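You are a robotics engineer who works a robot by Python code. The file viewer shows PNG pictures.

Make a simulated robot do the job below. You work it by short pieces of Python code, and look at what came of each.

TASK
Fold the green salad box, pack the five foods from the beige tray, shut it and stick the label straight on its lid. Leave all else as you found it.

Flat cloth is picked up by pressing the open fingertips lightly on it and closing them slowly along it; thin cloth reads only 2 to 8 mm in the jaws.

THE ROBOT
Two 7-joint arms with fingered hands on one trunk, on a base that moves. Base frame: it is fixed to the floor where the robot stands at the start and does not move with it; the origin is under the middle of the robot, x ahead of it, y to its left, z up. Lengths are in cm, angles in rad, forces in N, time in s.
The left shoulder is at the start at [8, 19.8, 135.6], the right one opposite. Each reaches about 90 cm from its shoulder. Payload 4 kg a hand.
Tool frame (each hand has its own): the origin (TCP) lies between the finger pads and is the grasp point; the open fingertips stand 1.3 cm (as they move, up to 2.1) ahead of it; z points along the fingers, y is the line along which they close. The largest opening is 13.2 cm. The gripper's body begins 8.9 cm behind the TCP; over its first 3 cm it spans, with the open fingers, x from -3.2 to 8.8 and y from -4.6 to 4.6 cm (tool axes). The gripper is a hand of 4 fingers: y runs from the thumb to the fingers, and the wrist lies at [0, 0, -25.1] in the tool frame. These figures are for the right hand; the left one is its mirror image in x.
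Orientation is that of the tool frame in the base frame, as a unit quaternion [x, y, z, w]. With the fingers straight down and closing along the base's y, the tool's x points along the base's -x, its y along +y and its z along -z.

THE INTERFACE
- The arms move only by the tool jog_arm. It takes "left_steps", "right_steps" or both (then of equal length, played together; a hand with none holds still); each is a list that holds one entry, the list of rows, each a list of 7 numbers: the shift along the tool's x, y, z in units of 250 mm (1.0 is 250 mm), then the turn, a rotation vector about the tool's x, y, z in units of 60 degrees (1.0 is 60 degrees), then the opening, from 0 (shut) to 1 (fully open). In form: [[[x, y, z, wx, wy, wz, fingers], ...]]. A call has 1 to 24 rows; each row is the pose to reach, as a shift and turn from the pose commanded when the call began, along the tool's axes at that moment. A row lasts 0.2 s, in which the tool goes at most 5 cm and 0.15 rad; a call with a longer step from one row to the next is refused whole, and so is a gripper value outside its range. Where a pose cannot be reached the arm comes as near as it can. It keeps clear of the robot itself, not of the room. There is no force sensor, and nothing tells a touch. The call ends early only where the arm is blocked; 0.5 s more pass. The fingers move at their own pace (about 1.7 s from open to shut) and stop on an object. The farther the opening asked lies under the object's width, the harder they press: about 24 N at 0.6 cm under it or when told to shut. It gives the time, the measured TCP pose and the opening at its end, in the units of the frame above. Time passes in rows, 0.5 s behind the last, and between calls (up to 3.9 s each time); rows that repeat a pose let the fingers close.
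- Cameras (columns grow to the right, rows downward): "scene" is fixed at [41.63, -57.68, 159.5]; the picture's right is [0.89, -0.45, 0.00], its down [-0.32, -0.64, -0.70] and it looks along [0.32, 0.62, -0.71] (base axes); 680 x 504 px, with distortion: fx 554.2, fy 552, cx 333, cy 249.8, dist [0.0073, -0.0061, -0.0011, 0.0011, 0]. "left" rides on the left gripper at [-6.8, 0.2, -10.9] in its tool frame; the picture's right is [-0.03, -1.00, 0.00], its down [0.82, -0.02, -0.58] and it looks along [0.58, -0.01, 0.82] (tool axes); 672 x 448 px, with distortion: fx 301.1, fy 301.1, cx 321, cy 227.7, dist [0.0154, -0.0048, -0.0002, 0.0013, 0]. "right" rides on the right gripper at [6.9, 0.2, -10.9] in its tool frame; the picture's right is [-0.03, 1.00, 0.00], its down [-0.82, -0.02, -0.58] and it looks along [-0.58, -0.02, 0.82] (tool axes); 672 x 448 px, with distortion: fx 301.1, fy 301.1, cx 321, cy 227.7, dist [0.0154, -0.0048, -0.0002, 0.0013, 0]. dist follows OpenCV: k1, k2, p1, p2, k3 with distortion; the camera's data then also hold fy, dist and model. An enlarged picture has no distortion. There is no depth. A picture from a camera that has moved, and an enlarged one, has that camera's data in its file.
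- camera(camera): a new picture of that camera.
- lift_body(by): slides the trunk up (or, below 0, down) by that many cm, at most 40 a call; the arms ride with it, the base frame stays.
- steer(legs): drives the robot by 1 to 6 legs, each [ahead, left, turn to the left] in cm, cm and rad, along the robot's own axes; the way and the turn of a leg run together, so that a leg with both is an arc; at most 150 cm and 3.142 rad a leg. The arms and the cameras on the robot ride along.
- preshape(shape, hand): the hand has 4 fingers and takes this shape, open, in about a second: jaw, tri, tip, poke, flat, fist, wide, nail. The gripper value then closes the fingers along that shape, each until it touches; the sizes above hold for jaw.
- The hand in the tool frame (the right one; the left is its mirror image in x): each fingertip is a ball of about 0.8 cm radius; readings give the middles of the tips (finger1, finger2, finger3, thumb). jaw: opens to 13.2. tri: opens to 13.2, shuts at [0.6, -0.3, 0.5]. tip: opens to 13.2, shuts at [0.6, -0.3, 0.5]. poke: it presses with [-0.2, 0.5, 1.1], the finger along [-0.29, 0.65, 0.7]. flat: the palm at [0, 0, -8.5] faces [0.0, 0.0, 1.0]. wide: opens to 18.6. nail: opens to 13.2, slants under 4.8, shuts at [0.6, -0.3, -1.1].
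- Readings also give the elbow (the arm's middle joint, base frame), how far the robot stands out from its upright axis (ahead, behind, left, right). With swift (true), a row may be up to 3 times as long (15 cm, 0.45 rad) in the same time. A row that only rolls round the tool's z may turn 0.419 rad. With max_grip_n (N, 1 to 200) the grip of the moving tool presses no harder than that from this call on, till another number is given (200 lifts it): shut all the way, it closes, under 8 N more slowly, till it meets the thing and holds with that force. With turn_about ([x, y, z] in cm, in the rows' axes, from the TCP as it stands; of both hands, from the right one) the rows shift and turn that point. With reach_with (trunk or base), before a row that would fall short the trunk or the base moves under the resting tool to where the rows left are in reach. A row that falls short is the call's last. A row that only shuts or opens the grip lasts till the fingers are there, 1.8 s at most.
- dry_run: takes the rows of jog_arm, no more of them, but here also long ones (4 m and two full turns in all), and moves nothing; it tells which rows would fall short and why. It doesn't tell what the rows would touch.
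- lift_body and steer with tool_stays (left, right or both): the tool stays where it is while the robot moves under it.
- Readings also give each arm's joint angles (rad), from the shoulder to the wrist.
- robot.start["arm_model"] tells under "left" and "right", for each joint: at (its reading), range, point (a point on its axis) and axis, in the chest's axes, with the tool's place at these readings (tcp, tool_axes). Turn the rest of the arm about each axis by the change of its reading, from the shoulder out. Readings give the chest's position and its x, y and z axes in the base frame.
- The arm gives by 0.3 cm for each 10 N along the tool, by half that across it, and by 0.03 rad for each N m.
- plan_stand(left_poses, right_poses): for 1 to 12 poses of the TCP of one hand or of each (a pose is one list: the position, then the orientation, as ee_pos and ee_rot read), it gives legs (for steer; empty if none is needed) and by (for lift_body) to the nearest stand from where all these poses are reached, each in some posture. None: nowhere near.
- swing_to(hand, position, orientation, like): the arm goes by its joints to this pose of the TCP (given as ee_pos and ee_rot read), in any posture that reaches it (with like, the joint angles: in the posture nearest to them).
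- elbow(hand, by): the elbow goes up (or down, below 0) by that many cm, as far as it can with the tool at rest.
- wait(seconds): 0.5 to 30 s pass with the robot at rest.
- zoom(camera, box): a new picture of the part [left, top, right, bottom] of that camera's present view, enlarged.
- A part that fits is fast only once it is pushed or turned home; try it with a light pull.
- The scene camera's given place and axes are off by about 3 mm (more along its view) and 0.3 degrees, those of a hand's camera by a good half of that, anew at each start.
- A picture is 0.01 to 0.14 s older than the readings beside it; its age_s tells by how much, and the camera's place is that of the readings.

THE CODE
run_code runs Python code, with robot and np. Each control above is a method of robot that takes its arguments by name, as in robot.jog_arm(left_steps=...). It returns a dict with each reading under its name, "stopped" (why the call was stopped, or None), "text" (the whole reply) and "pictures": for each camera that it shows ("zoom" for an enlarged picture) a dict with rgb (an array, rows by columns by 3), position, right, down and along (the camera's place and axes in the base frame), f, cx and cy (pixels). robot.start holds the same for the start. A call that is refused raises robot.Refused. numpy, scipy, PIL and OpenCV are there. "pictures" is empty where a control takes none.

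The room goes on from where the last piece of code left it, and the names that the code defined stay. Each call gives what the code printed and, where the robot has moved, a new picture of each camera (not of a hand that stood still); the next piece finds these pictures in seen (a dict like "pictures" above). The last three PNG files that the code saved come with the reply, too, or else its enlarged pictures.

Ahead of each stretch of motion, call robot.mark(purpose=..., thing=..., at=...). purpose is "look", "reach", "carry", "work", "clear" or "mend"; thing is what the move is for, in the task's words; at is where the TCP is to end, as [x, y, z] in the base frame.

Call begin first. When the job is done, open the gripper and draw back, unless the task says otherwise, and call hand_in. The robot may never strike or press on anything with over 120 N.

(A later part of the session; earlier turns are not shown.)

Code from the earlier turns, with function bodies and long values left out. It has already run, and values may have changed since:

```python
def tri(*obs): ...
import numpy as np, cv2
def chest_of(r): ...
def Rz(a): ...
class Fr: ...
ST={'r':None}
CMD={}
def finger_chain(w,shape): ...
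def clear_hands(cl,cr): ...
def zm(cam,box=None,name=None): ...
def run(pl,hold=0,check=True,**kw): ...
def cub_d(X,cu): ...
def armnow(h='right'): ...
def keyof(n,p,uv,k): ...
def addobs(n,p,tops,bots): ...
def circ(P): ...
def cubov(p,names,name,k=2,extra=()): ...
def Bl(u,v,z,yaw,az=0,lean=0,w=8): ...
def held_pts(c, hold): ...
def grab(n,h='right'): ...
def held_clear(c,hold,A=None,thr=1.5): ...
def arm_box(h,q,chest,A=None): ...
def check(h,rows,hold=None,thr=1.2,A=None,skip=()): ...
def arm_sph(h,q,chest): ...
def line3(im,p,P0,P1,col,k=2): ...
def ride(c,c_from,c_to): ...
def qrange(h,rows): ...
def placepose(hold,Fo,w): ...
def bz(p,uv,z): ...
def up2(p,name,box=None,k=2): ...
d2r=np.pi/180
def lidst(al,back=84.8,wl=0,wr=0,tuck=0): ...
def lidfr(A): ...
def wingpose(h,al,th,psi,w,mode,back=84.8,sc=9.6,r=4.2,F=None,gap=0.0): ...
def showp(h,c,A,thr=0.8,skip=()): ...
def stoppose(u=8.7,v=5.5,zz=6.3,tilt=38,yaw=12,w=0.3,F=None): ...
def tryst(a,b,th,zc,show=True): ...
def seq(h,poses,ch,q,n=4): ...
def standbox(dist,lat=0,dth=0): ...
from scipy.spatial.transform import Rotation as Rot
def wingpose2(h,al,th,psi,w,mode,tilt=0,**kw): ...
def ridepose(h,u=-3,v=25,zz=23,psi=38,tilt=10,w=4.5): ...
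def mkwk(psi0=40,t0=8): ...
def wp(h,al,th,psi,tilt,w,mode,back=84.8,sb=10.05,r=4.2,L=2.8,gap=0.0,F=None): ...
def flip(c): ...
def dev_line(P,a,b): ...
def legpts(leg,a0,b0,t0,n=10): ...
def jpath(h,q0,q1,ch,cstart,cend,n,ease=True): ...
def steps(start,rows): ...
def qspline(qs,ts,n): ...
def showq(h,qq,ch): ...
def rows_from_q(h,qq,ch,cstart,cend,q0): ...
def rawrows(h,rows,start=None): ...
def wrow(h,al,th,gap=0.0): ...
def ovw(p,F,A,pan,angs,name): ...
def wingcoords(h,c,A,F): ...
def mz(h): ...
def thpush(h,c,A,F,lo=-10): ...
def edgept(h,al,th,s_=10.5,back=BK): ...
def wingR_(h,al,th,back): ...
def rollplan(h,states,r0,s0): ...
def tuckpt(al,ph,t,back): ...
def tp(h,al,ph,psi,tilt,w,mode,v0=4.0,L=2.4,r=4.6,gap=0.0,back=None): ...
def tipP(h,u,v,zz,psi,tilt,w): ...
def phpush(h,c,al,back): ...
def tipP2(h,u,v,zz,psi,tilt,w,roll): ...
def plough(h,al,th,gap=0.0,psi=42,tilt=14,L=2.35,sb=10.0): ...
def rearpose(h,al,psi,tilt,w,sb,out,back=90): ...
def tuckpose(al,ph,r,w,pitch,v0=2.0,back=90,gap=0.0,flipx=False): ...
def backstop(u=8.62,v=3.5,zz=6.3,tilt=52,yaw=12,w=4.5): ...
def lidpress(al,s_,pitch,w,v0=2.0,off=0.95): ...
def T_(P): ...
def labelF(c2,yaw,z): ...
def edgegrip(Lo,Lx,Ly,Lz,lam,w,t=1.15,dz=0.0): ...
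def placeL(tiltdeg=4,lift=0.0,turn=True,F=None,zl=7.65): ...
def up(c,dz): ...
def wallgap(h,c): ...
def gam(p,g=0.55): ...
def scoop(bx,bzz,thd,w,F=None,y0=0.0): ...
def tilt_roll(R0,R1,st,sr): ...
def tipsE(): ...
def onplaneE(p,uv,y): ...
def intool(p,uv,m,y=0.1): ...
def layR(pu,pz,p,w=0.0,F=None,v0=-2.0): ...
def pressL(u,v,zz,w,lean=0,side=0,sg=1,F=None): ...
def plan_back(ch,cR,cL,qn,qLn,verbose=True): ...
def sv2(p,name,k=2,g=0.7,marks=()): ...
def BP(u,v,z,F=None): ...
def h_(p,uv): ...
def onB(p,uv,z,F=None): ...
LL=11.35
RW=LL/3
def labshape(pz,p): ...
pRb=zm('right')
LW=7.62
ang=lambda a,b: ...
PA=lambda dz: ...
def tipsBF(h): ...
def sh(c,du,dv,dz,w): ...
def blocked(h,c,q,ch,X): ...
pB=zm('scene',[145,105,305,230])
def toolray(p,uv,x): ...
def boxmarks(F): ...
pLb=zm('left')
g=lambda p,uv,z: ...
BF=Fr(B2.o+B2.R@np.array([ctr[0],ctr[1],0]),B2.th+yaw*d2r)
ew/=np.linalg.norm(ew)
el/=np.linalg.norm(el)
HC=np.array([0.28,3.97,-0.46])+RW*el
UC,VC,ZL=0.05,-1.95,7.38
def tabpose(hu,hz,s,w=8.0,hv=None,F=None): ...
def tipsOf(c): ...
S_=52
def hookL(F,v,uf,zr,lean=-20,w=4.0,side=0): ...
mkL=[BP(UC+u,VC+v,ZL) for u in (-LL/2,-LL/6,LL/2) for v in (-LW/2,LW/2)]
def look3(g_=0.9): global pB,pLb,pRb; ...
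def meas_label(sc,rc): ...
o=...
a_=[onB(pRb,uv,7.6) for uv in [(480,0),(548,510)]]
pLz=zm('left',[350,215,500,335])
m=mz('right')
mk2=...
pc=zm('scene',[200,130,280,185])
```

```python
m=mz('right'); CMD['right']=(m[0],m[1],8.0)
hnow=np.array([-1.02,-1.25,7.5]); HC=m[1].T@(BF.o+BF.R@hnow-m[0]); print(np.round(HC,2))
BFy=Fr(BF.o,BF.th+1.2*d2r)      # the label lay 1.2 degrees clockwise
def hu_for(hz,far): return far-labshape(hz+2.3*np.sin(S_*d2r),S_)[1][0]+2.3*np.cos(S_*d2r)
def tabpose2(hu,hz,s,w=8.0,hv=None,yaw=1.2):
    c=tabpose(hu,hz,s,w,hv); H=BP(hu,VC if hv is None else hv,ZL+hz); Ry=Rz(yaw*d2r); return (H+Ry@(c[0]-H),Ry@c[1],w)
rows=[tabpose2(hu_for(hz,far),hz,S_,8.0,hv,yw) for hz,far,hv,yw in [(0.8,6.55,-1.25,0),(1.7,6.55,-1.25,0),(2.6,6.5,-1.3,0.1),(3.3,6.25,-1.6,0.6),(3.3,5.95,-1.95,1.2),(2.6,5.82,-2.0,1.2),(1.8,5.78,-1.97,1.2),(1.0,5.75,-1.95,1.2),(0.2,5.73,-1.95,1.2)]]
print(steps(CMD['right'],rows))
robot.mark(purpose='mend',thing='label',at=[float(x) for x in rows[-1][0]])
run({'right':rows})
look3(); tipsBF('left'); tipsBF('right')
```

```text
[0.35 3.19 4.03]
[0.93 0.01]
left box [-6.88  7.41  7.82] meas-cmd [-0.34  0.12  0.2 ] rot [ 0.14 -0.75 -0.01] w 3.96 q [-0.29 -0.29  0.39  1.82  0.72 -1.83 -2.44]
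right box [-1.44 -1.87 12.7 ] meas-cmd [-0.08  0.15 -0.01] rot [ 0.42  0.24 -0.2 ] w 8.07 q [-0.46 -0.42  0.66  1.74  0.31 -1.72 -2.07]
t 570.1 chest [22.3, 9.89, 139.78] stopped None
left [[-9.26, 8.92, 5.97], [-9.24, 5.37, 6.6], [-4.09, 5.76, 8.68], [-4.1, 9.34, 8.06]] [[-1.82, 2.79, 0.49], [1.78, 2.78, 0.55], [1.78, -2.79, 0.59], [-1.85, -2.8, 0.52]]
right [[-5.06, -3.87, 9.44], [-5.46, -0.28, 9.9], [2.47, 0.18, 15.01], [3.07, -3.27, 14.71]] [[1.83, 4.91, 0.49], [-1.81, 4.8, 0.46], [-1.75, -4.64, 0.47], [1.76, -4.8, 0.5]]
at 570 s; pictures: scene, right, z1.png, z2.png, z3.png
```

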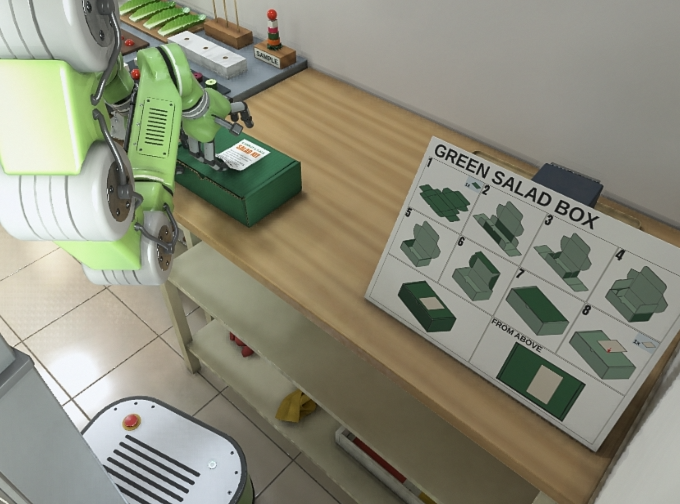

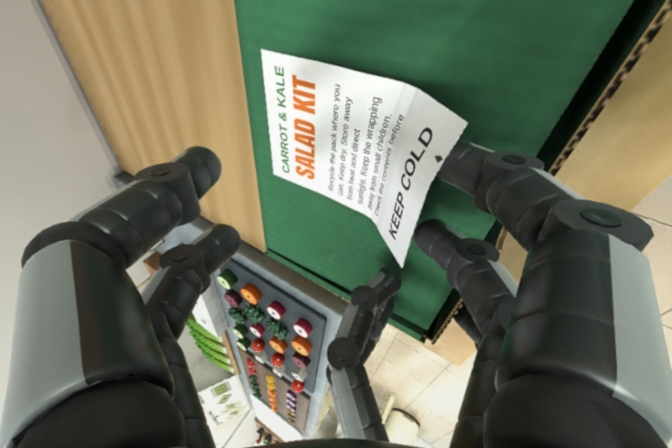

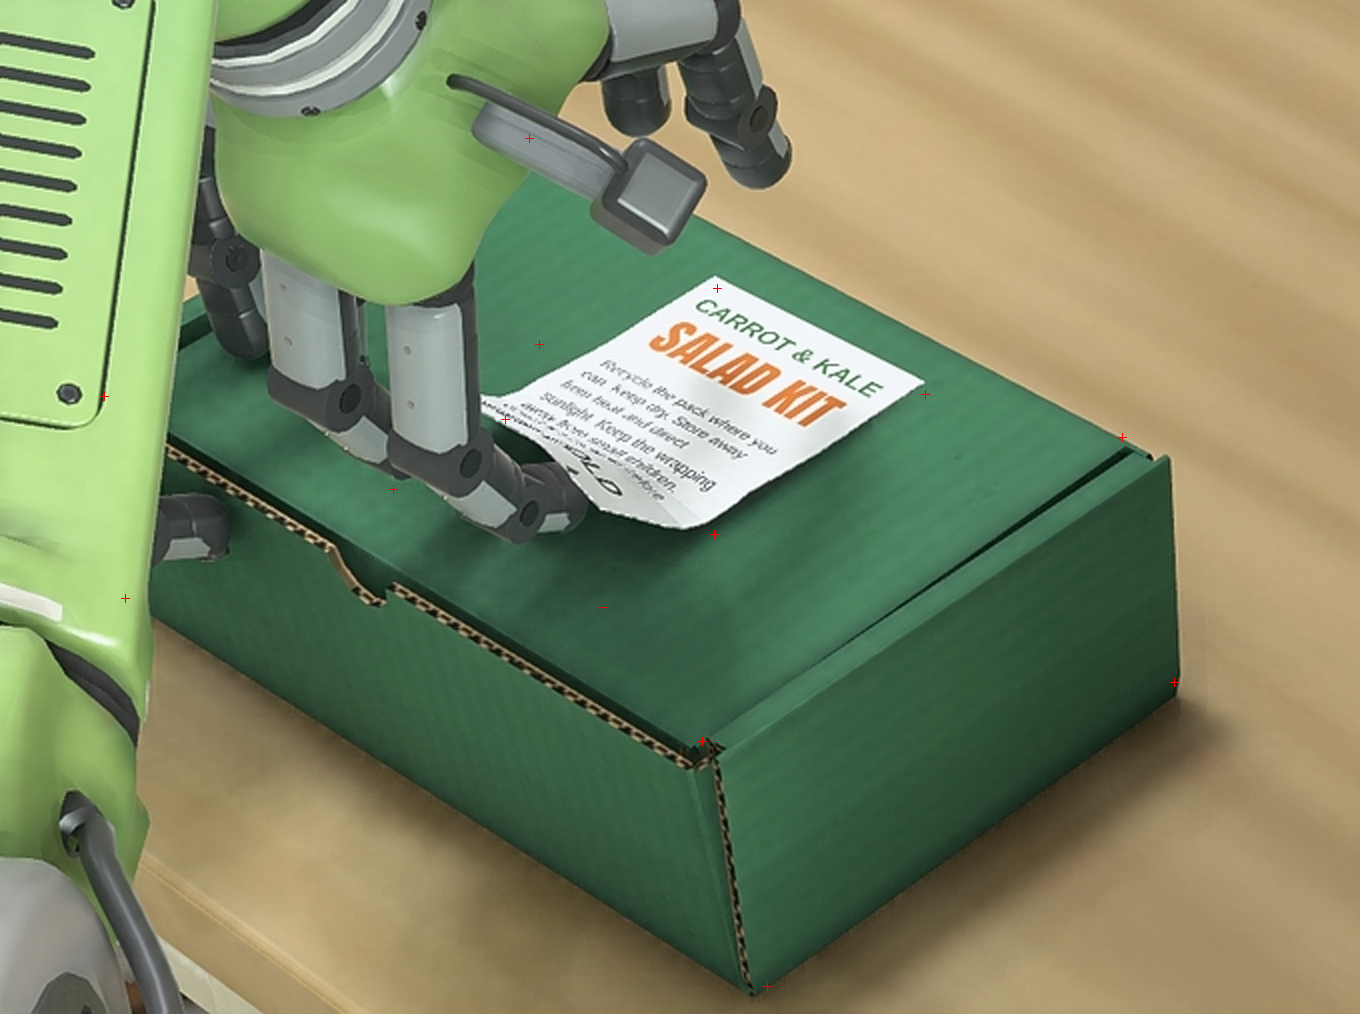

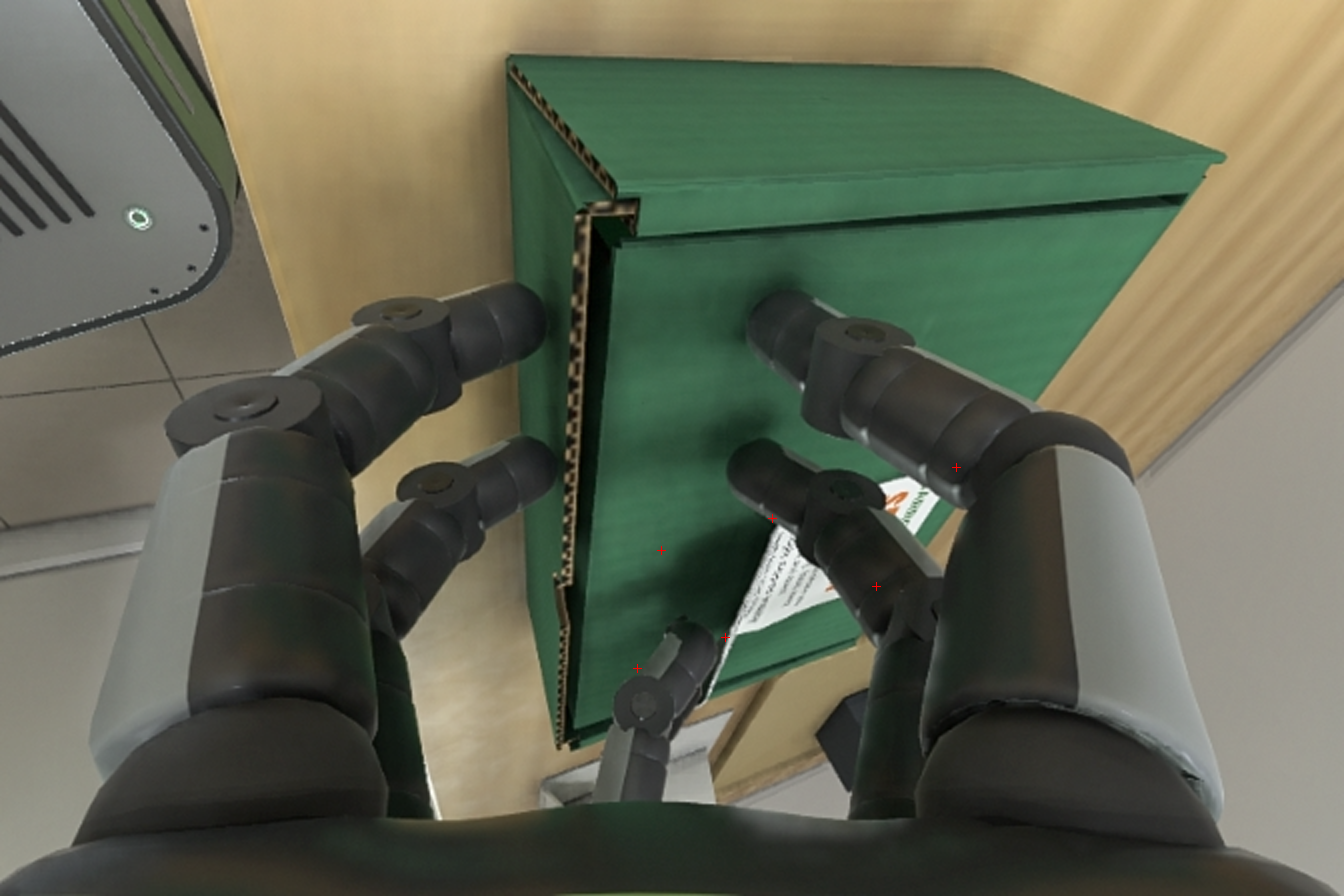

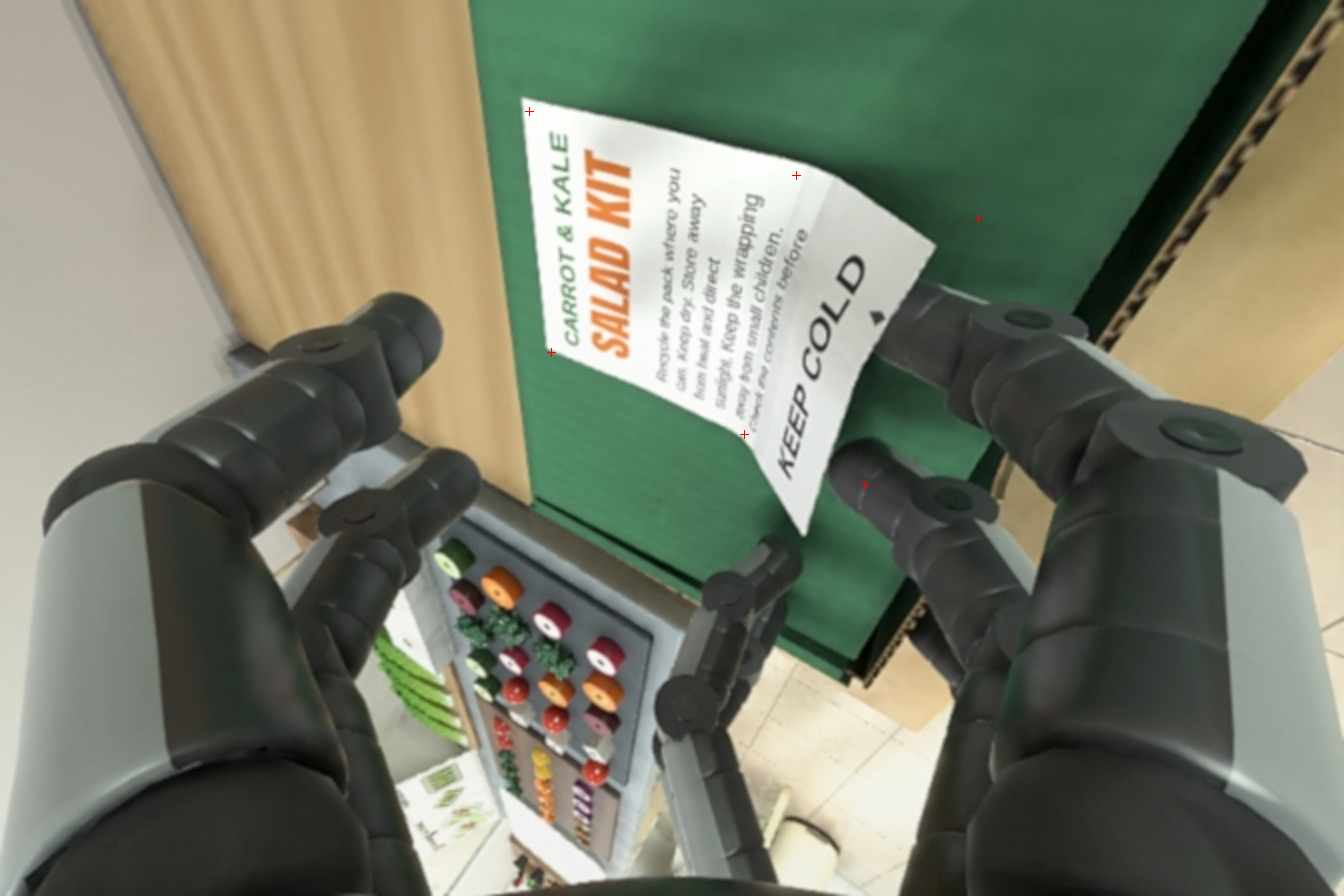

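```python
def refit(fr_,br_,fe_,lbr,lb2,p=None):
    p=p or pB
    fr=onB(p,fr_,0); br=onB(p,br_,0); fe=onB(p,fe_,0); a=onB(p,lbr,7.45); b=onB(p,lb2,7.45)
    yy=[ang(fr,br),ang(fr,fe)-90,ang(a,b)-90]; yaw=float(np.mean(yy)); Ry=Rz(yaw*d2r)
    c1=(fr+br)/2+Ry@np.array([0.0,12.35,0]); c2=a+Ry@np.array([-7.55,11.15,0]); c=(c1+c2)/2; print('yaw',np.round(yy,1),np.round(c1,2),np.round(c2,2))
    return Fr(BF.o+BF.R@np.array([c[0],c[1],0]),BF.th+yaw*d2r)
BF=refit((752,995),(1178,694),(155,618),(1124,447),(700,218)); B=BF
mkL=[BP(UC+u,VC+v,ZL) for u in (-LL/2,-LL/6,LL/2) for v in (-LW/2,LW/2)]
s_=[onB(pB,uv,7.47) for uv in [(714,277),(925,382),(826,446),(712,521),(520,392)]]; print(np.round(s_,2).tolist(),'far edge',ang(s_[1],s_[0])-90,'right',ang(s_[3],s_[1]),'left',ang(s_[4],s_[0]))
r_=[onB(pRb,uv,7.6) for uv in [(548,351),(521,98),(805,162),(738,432),(470,0),(533,505)]]; print(np.round(r_,2).tolist(),'far edge',ang(r_[1],r_[0])-90,'right',ang(r_[2],r_[1]),'left',ang(r_[3],r_[0]),'lid back',ang(r_[4],r_[5])-90)
pLz=zm('left',[340,215,490,335]); sv2(pLz,'z1.png',2,0.8,mkL)
pc=zm('scene',[200,130,280,185]); sv2(pc,'z2.png',2,0.8,mkL)
tipsBF('right'); tipsBF('left')
```

```text
yaw [-1.7 -1.  -1.8] [-0.07 -0.1   0.  ] [-0.08  0.    7.45]
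[[5.94, 2.36, 7.47], [6.23, -5.28, 7.47], [2.64, -5.33, 7.47], [-1.39, -5.43, 7.47], [-0.87, 2.35, 7.47]] far edge 2.200000000000003 right 1.1 left 0.1
[[5.68, 1.86, 7.6], [5.99, -5.89, 7.6], [-1.82, -6.13, 7.6], [-1.7, 1.68, 7.6], [7.39, -7.75, 7.6], [7.28, 11.25, 7.6]] far edge 2.299999999999997 right 1.8 left 1.4 lid back 0.29999999999999716
right [[-4.88, -3.95, 9.44], [-5.38, -0.37, 9.9], [2.53, 0.29, 15.01], [3.23, -3.14, 14.71]] [[1.83, 4.91, 0.49], [-1.81, 4.8, 0.46], [-1.75, -4.64, 0.47], [1.76, -4.8, 0.5]]
left [[-9.42, 8.72, 5.97], [-9.31, 5.18, 6.6], [-4.17, 5.7, 8.68], [-4.27, 9.27, 8.06]] [[-1.82, 2.79, 0.49], [1.78, 2.78, 0.55], [1.78, -2.79, 0.59], [-1.85, -2.8, 0.52]]
at 570 s; pictures: z1.png, z2.png
```

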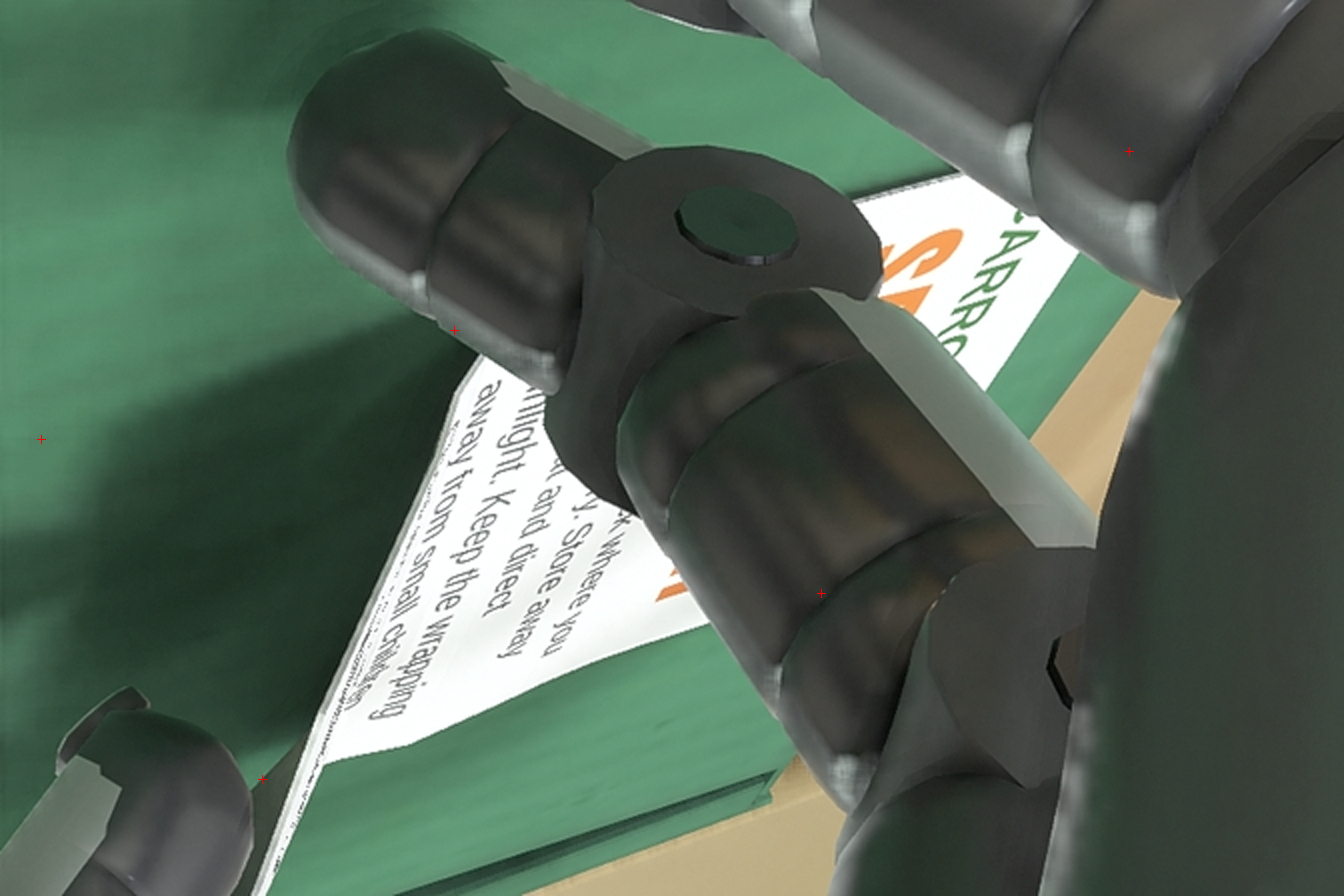

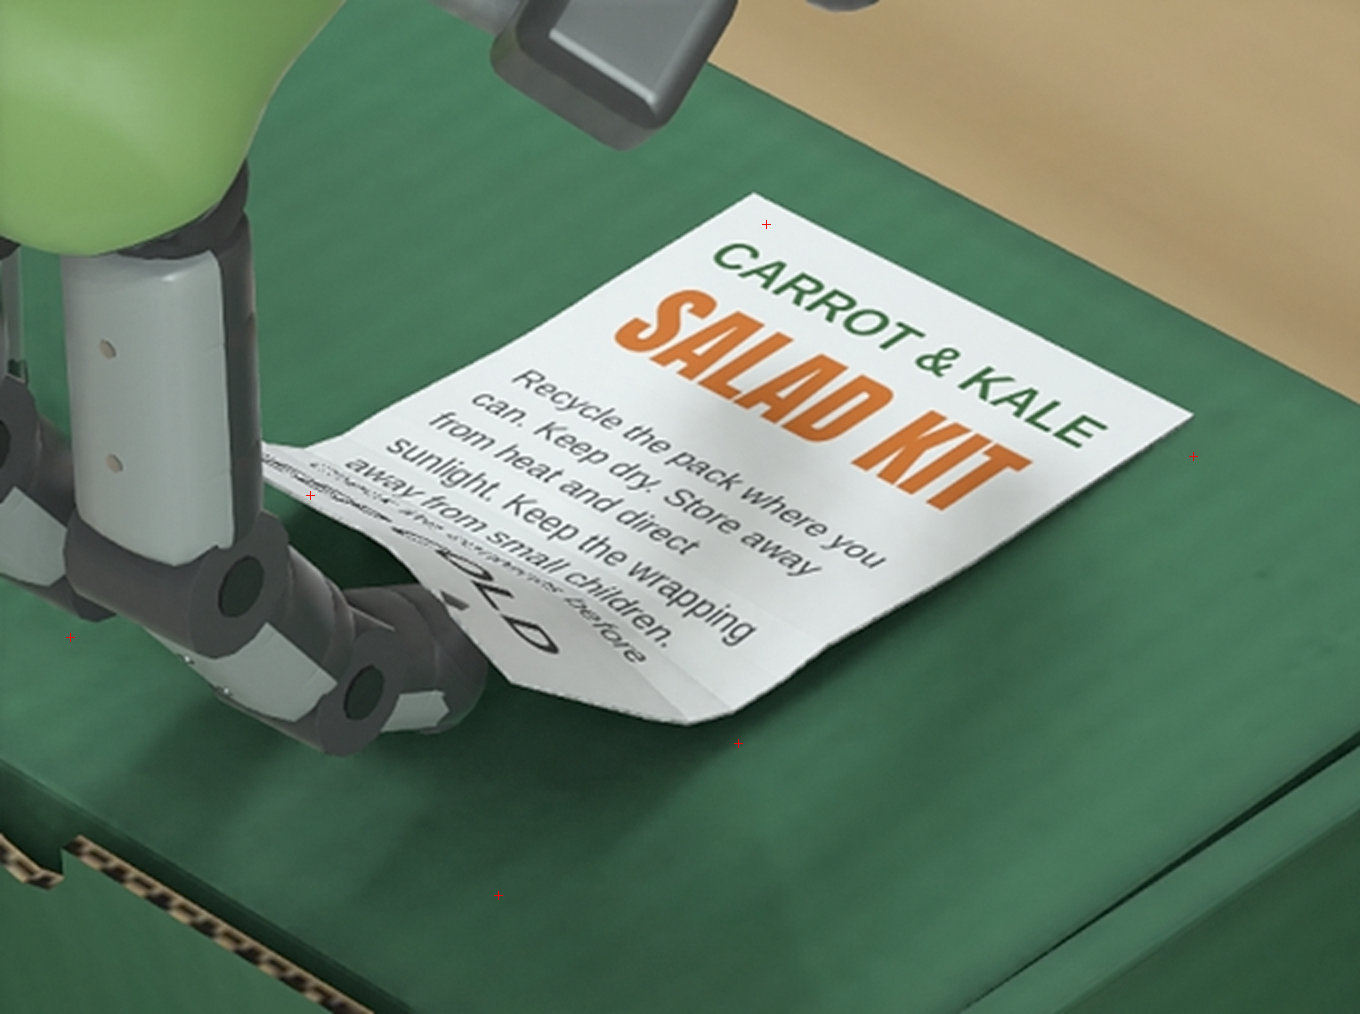

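```python
m=mz('right'); M0=(m[0],m[1],8.0); CMD['right']=M0; qn=np.array(ST['r']['right_joint angles']); chn=chest_of(ST['r'])
def lamw(w):
    ch_=finger_chain(w,'jaw'); a,b=np.array(ch_[2]),np.array(ch_[3]); return np.degrees(np.arctan2(a[0]-b[0],b[1]-a[1]))
b1=M0[0]+M0[1]@np.array([1.8,4.8,0.5]); Hg=BP(-1.5,-4.0,7.55); ax=BF.R@np.array([-np.sin(2*d2r),np.cos(2*d2r),0])
def tipover(dl,w,du=0.15,dz=0.0):
    ball=Hg+Rot.from_rotvec(ax*dl*d2r).as_matrix()@(b1-Hg)+BF.R@np.array([du,0,dz])
    R_=Rot.from_rotvec(ax*(dl+lamw(w)-lamw(8.0))*d2r).as_matrix()@M0[1]
    return (ball-R_@np.array([1.8,w/2+0.8,0.5]),R_,w)
print([round(lamw(w),1) for w in (4,5,6,8,10,13)])
pl=[(4,8.0),(10,8.0),(16,8.0),(21,7.6),(26,7.2),(31,6.8),(36,6.4),(40,6.0),(44,6.0),(47,6.0),(50,6.0),(52,6.0)]
rows=[tipover(*k) for k in pl]
qs,es=seq('right',rows,chn,qn,2)
for k,c,q in zip(pl,rows,qs): print(k,np.round(tipsOf(c),2).tolist(),np.round(q,2),clear_hands(mz('left'),c)[0])
print(es.max(),steps(M0,rows))
```

```text
[np.float64(28.6), np.float64(24.5), np.float64(20.5), np.float64(12.3), np.float64(4.1), np.float64(-8.2)]
(4, 8.0) [[-4.5, -3.91, 9.72], [-5.03, -0.37, 10.11], [3.34, 0.38, 14.75], [3.88, -3.16, 14.36]] [-0.41 -0.37  0.69  1.68  0.41 -1.81 -2.06] 4.7
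(10, 8.0) [[-4.25, -3.9, 10.03], [-4.74, -0.36, 10.47], [4.07, 0.4, 14.21], [4.56, -3.14, 13.77]] [-0.36 -0.31  0.73  1.59  0.55 -1.95 -2.03] 4.7
(16, 8.0) [[-3.98, -3.89, 10.32], [-4.42, -0.35, 10.8], [4.73, 0.43, 13.59], [5.17, -3.12, 13.12]] [-0.32 -0.24  0.77  1.48  0.69 -2.07 -1.98] 4.7
(21, 7.6) [[-3.73, -3.88, 10.54], [-4.11, -0.34, 11.05], [4.91, 0.41, 12.69], [5.3, -3.13, 12.18]] [-0.28 -0.17  0.81  1.35  0.83 -2.19 -1.92] 4.7
(26, 7.2) [[-3.46, -3.87, 10.74], [-3.78, -0.33, 11.27], [4.97, 0.4, 11.83], [5.3, -3.15, 11.3]] [-0.25 -0.09  0.83  1.2   0.95 -2.3  -1.86] 4.7
(31, 6.8) [[-3.17, -3.86, 10.91], [-3.43, -0.31, 11.46], [4.93, 0.38, 11.03], [5.19, -3.17, 10.47]] [-0.22 -0.01  0.84  1.05  1.07 -2.39 -1.81] 4.7
(36, 6.4) [[-2.87, -3.85, 11.05], [-3.07, -0.3, 11.62], [4.79, 0.35, 10.29], [4.99, -3.2, 9.72]] [-0.19  0.09  0.84  0.88  1.17 -2.46 -1.76] 4.8
(40, 6.0) [[-2.62, -3.84, 11.15], [-2.77, -0.29, 11.72], [4.54, 0.32, 9.73], [4.68, -3.23, 9.15]] [-0.17  0.19  0.82  0.74  1.25 -2.5  -1.73] 4.8
(44, 6.0) [[-2.37, -3.83, 11.23], [-2.47, -0.28, 11.8], [4.68, 0.33, 9.3], [4.78, -3.22, 8.73]] [-0.16  0.27  0.77  0.64  1.29 -2.52 -1.72] 4.9
(47, 6.0) [[-2.18, -3.83, 11.28], [-2.25, -0.27, 11.85], [4.76, 0.33, 8.97], [4.83, -3.22, 8.4]] [-0.15  0.35  0.73  0.57  1.31 -2.53 -1.72] 4.9
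(50, 6.0) [[-1.98, -3.82, 11.32], [-2.02, -0.26, 11.88], [4.83, 0.33, 8.64], [4.87, -3.22, 8.08]] [-0.14  0.43  0.66  0.49  1.33 -2.53 -1.73] 5.0
(52, 6.0) [[-1.85, -3.82, 11.33], [-1.87, -0.26, 11.9], [4.86, 0.34, 8.42], [4.88, -3.22, 7.86]] [-0.13  0.49  0.61  0.45  1.34 -2.53 -1.74] 5.0
0.000591852701705467 [0.54 0.12]
at 570 s; pictures: none, as the robot has not moved
```

```python
robot.mark(purpose='mend',thing='label',at=[float(x) for x in rows[8][0]])
run({'right':rows[:9]})
look3(); tipsBF('left'); tipsBF('right')
```

```text
left box [-6.74  7.07  7.81] meas-cmd [-0.09 -0.09  0.19] rot [ 0.06 -0.81 -0.02] w 3.98 q [-0.29 -0.3   0.41  1.81  0.72 -1.82 -2.44]
right box [ 1.55 -1.91 10.68] meas-cmd [ 0.23 -0.09 -0.05] rot [-0.25  0.07  0.27] w 6.03 q [-0.16  0.27  0.76  0.67  1.3  -2.54 -1.71]
t 572.5 chest [22.58, 9.98, 139.96] stopped None
left [[-9.16, 8.51, 5.96], [-9.04, 4.97, 6.59], [-3.91, 5.49, 8.68], [-4.04, 9.09, 8.1]] [[-1.82, 2.79, 0.49], [1.78, 2.78, 0.55], [1.78, -2.79, 0.59], [-1.86, -2.79, 0.46]]
right [[-2.28, -4.0, 11.08], [-2.27, -0.39, 11.74], [4.89, 0.24, 9.3], [5.09, -3.4, 8.68]] [[1.87, 3.9, 0.65], [-1.79, 3.81, 0.51], [-1.8, -3.78, 0.44], [1.89, -3.87, 0.46]]
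at 572 s; pictures: scene, right, z1.png, z2.png, z3.png
```

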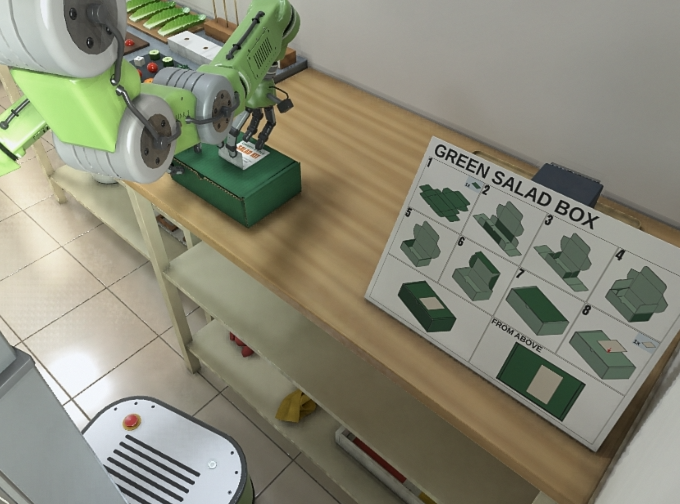

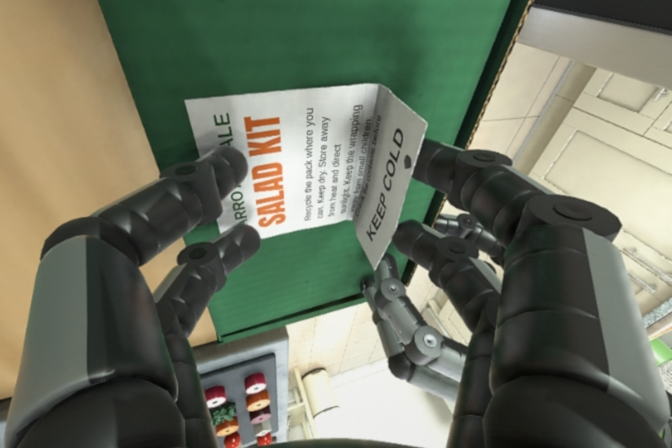

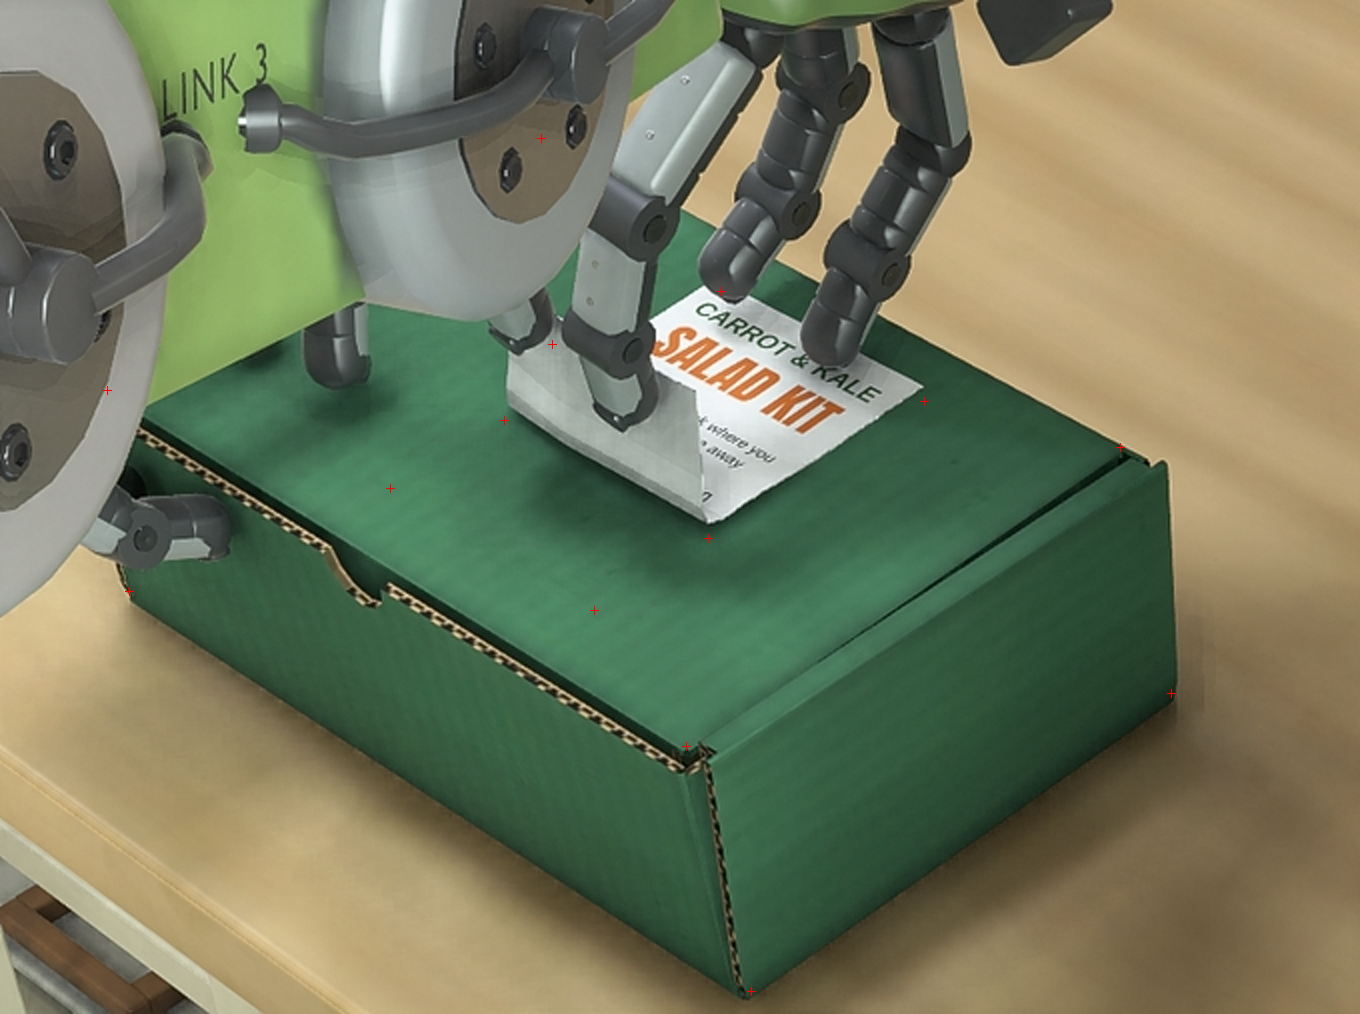

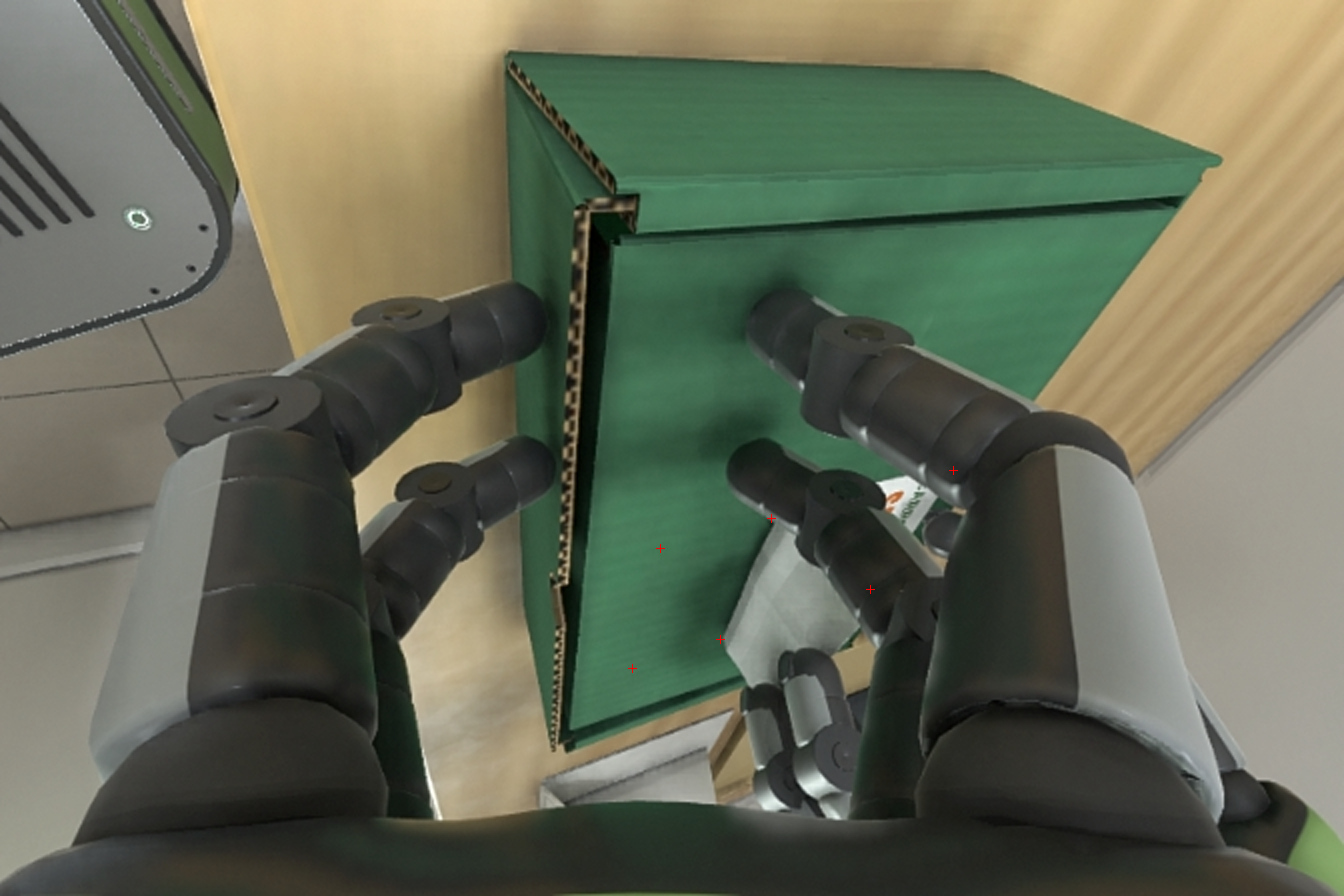

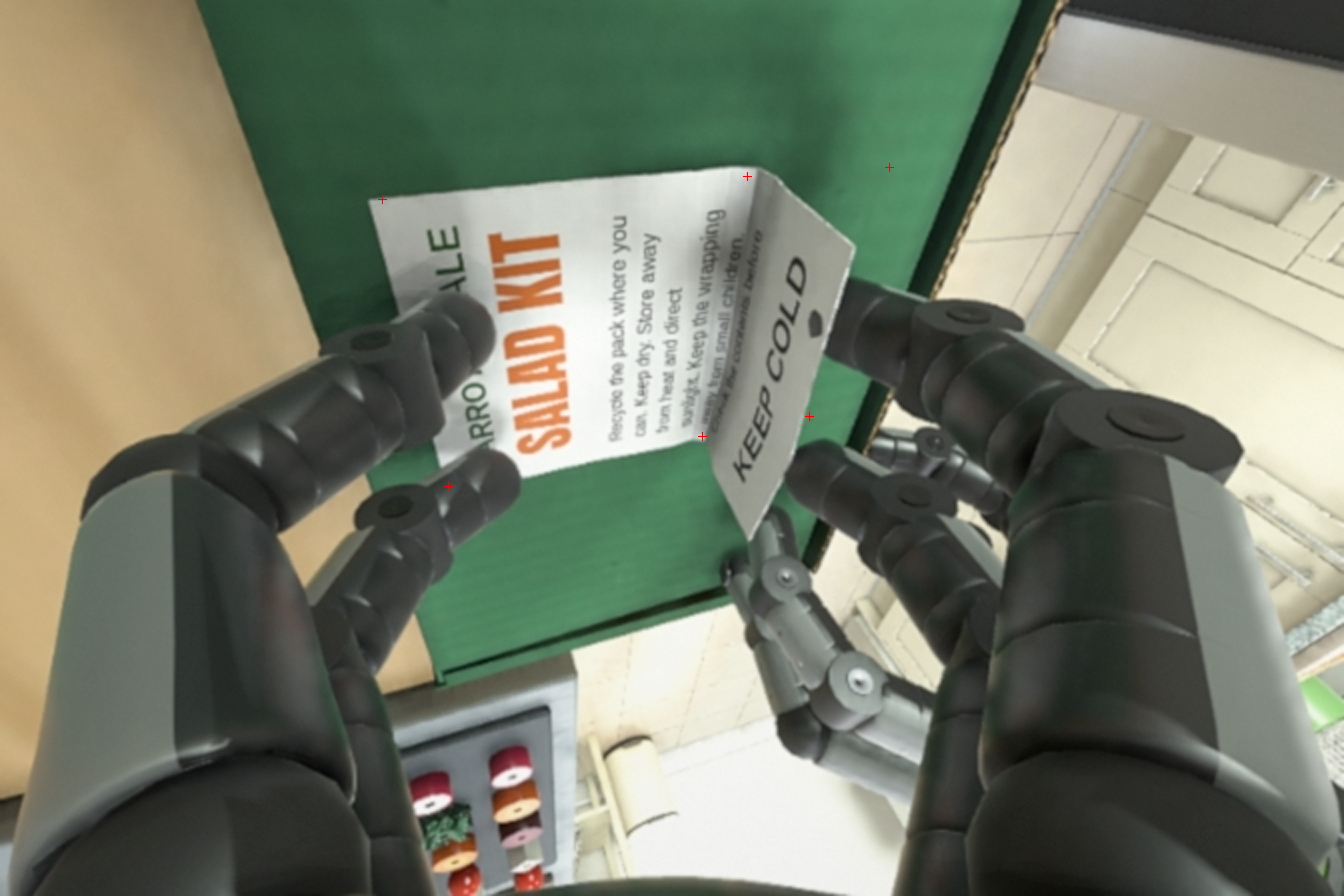

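```python
m=mz('right'); M1=(m[0],m[1],6.0); CMD['right']=M1
def about(c,P0,dl): Rr_=Rot.from_rotvec(ax*dl*d2r).as_matrix(); return (P0+Rr_@(c[0]-P0),Rr_@c[1],c[2])
def ball1(c): return c[0]+c[1]@np.array([1.8,c[2]/2+0.8,0.5])
def thumb(c): return c[0]+c[1]@np.array([1.8,-c[2]/2-0.8,0.5])
rows=[sh(M1,du,0,dz,6.0) for du,dz in [(-0.45,-0.03),(-0.9,-0.12),(-1.35,-0.25),(-1.7,-0.38)]]
c=sh(M1,-1.72,0,-0.47,6.0); rows+=[about(c,ball1(c),1.5),about(c,ball1(c),3.0)]
print([np.round(tipsOf(c)[[0,3]],2).tolist() for c in rows])
robot.mark(purpose='mend',thing='label',at=[float(x) for x in rows[-1][0]])
run({'right':rows})
look3(); tipsBF('left'); tipsBF('right')
```

```text
[[[-2.58, -3.94, 11.16], [4.56, -3.31, 8.65]], [[-3.03, -3.94, 11.07], [4.11, -3.31, 8.56]], [[-3.48, -3.94, 10.94], [3.66, -3.31, 8.43]], [[-3.83, -3.94, 10.81], [3.31, -3.31, 8.3]], [[-3.85, -3.94, 10.72], [3.22, -3.31, 8.02]], [[-3.85, -3.94, 10.72], [3.15, -3.31, 7.84]]]
left box [-6.77  7.12  7.78] meas-cmd [-0.11 -0.05  0.16] rot [ 0.06 -0.81 -0.02] w 4.07 q [-0.29 -0.3   0.41  1.81  0.72 -1.82 -2.44]
right box [-0.05 -1.74 10.55] meas-cmd [0.16 0.17 0.54] rot [ 0.07 -1.68  0.4 ] w 5.91 q [-0.17  0.23  0.81  0.65  1.33 -2.57 -1.67]
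t 574.2 chest [22.49, 9.92, 139.86] stopped None
left [[-9.18, 8.56, 5.93], [-9.07, 5.01, 6.56], [-3.93, 5.54, 8.65], [-4.06, 9.04, 8.04]] [[-1.82, 2.79, 0.49], [1.78, 2.78, 0.55], [1.78, -2.79, 0.59], [-1.78, -2.77, 0.5]]
right [[-3.68, -3.8, 11.11], [-3.85, -0.25, 11.7], [3.25, 0.43, 9.09], [3.37, -3.14, 8.5]] [[1.82, 3.77, 0.53], [-1.79, 3.81, 0.51], [-1.8, -3.78, 0.44], [1.82, -3.78, 0.47]]
at 574 s; pictures: scene, right, z1.png, z2.png, z3.png
```

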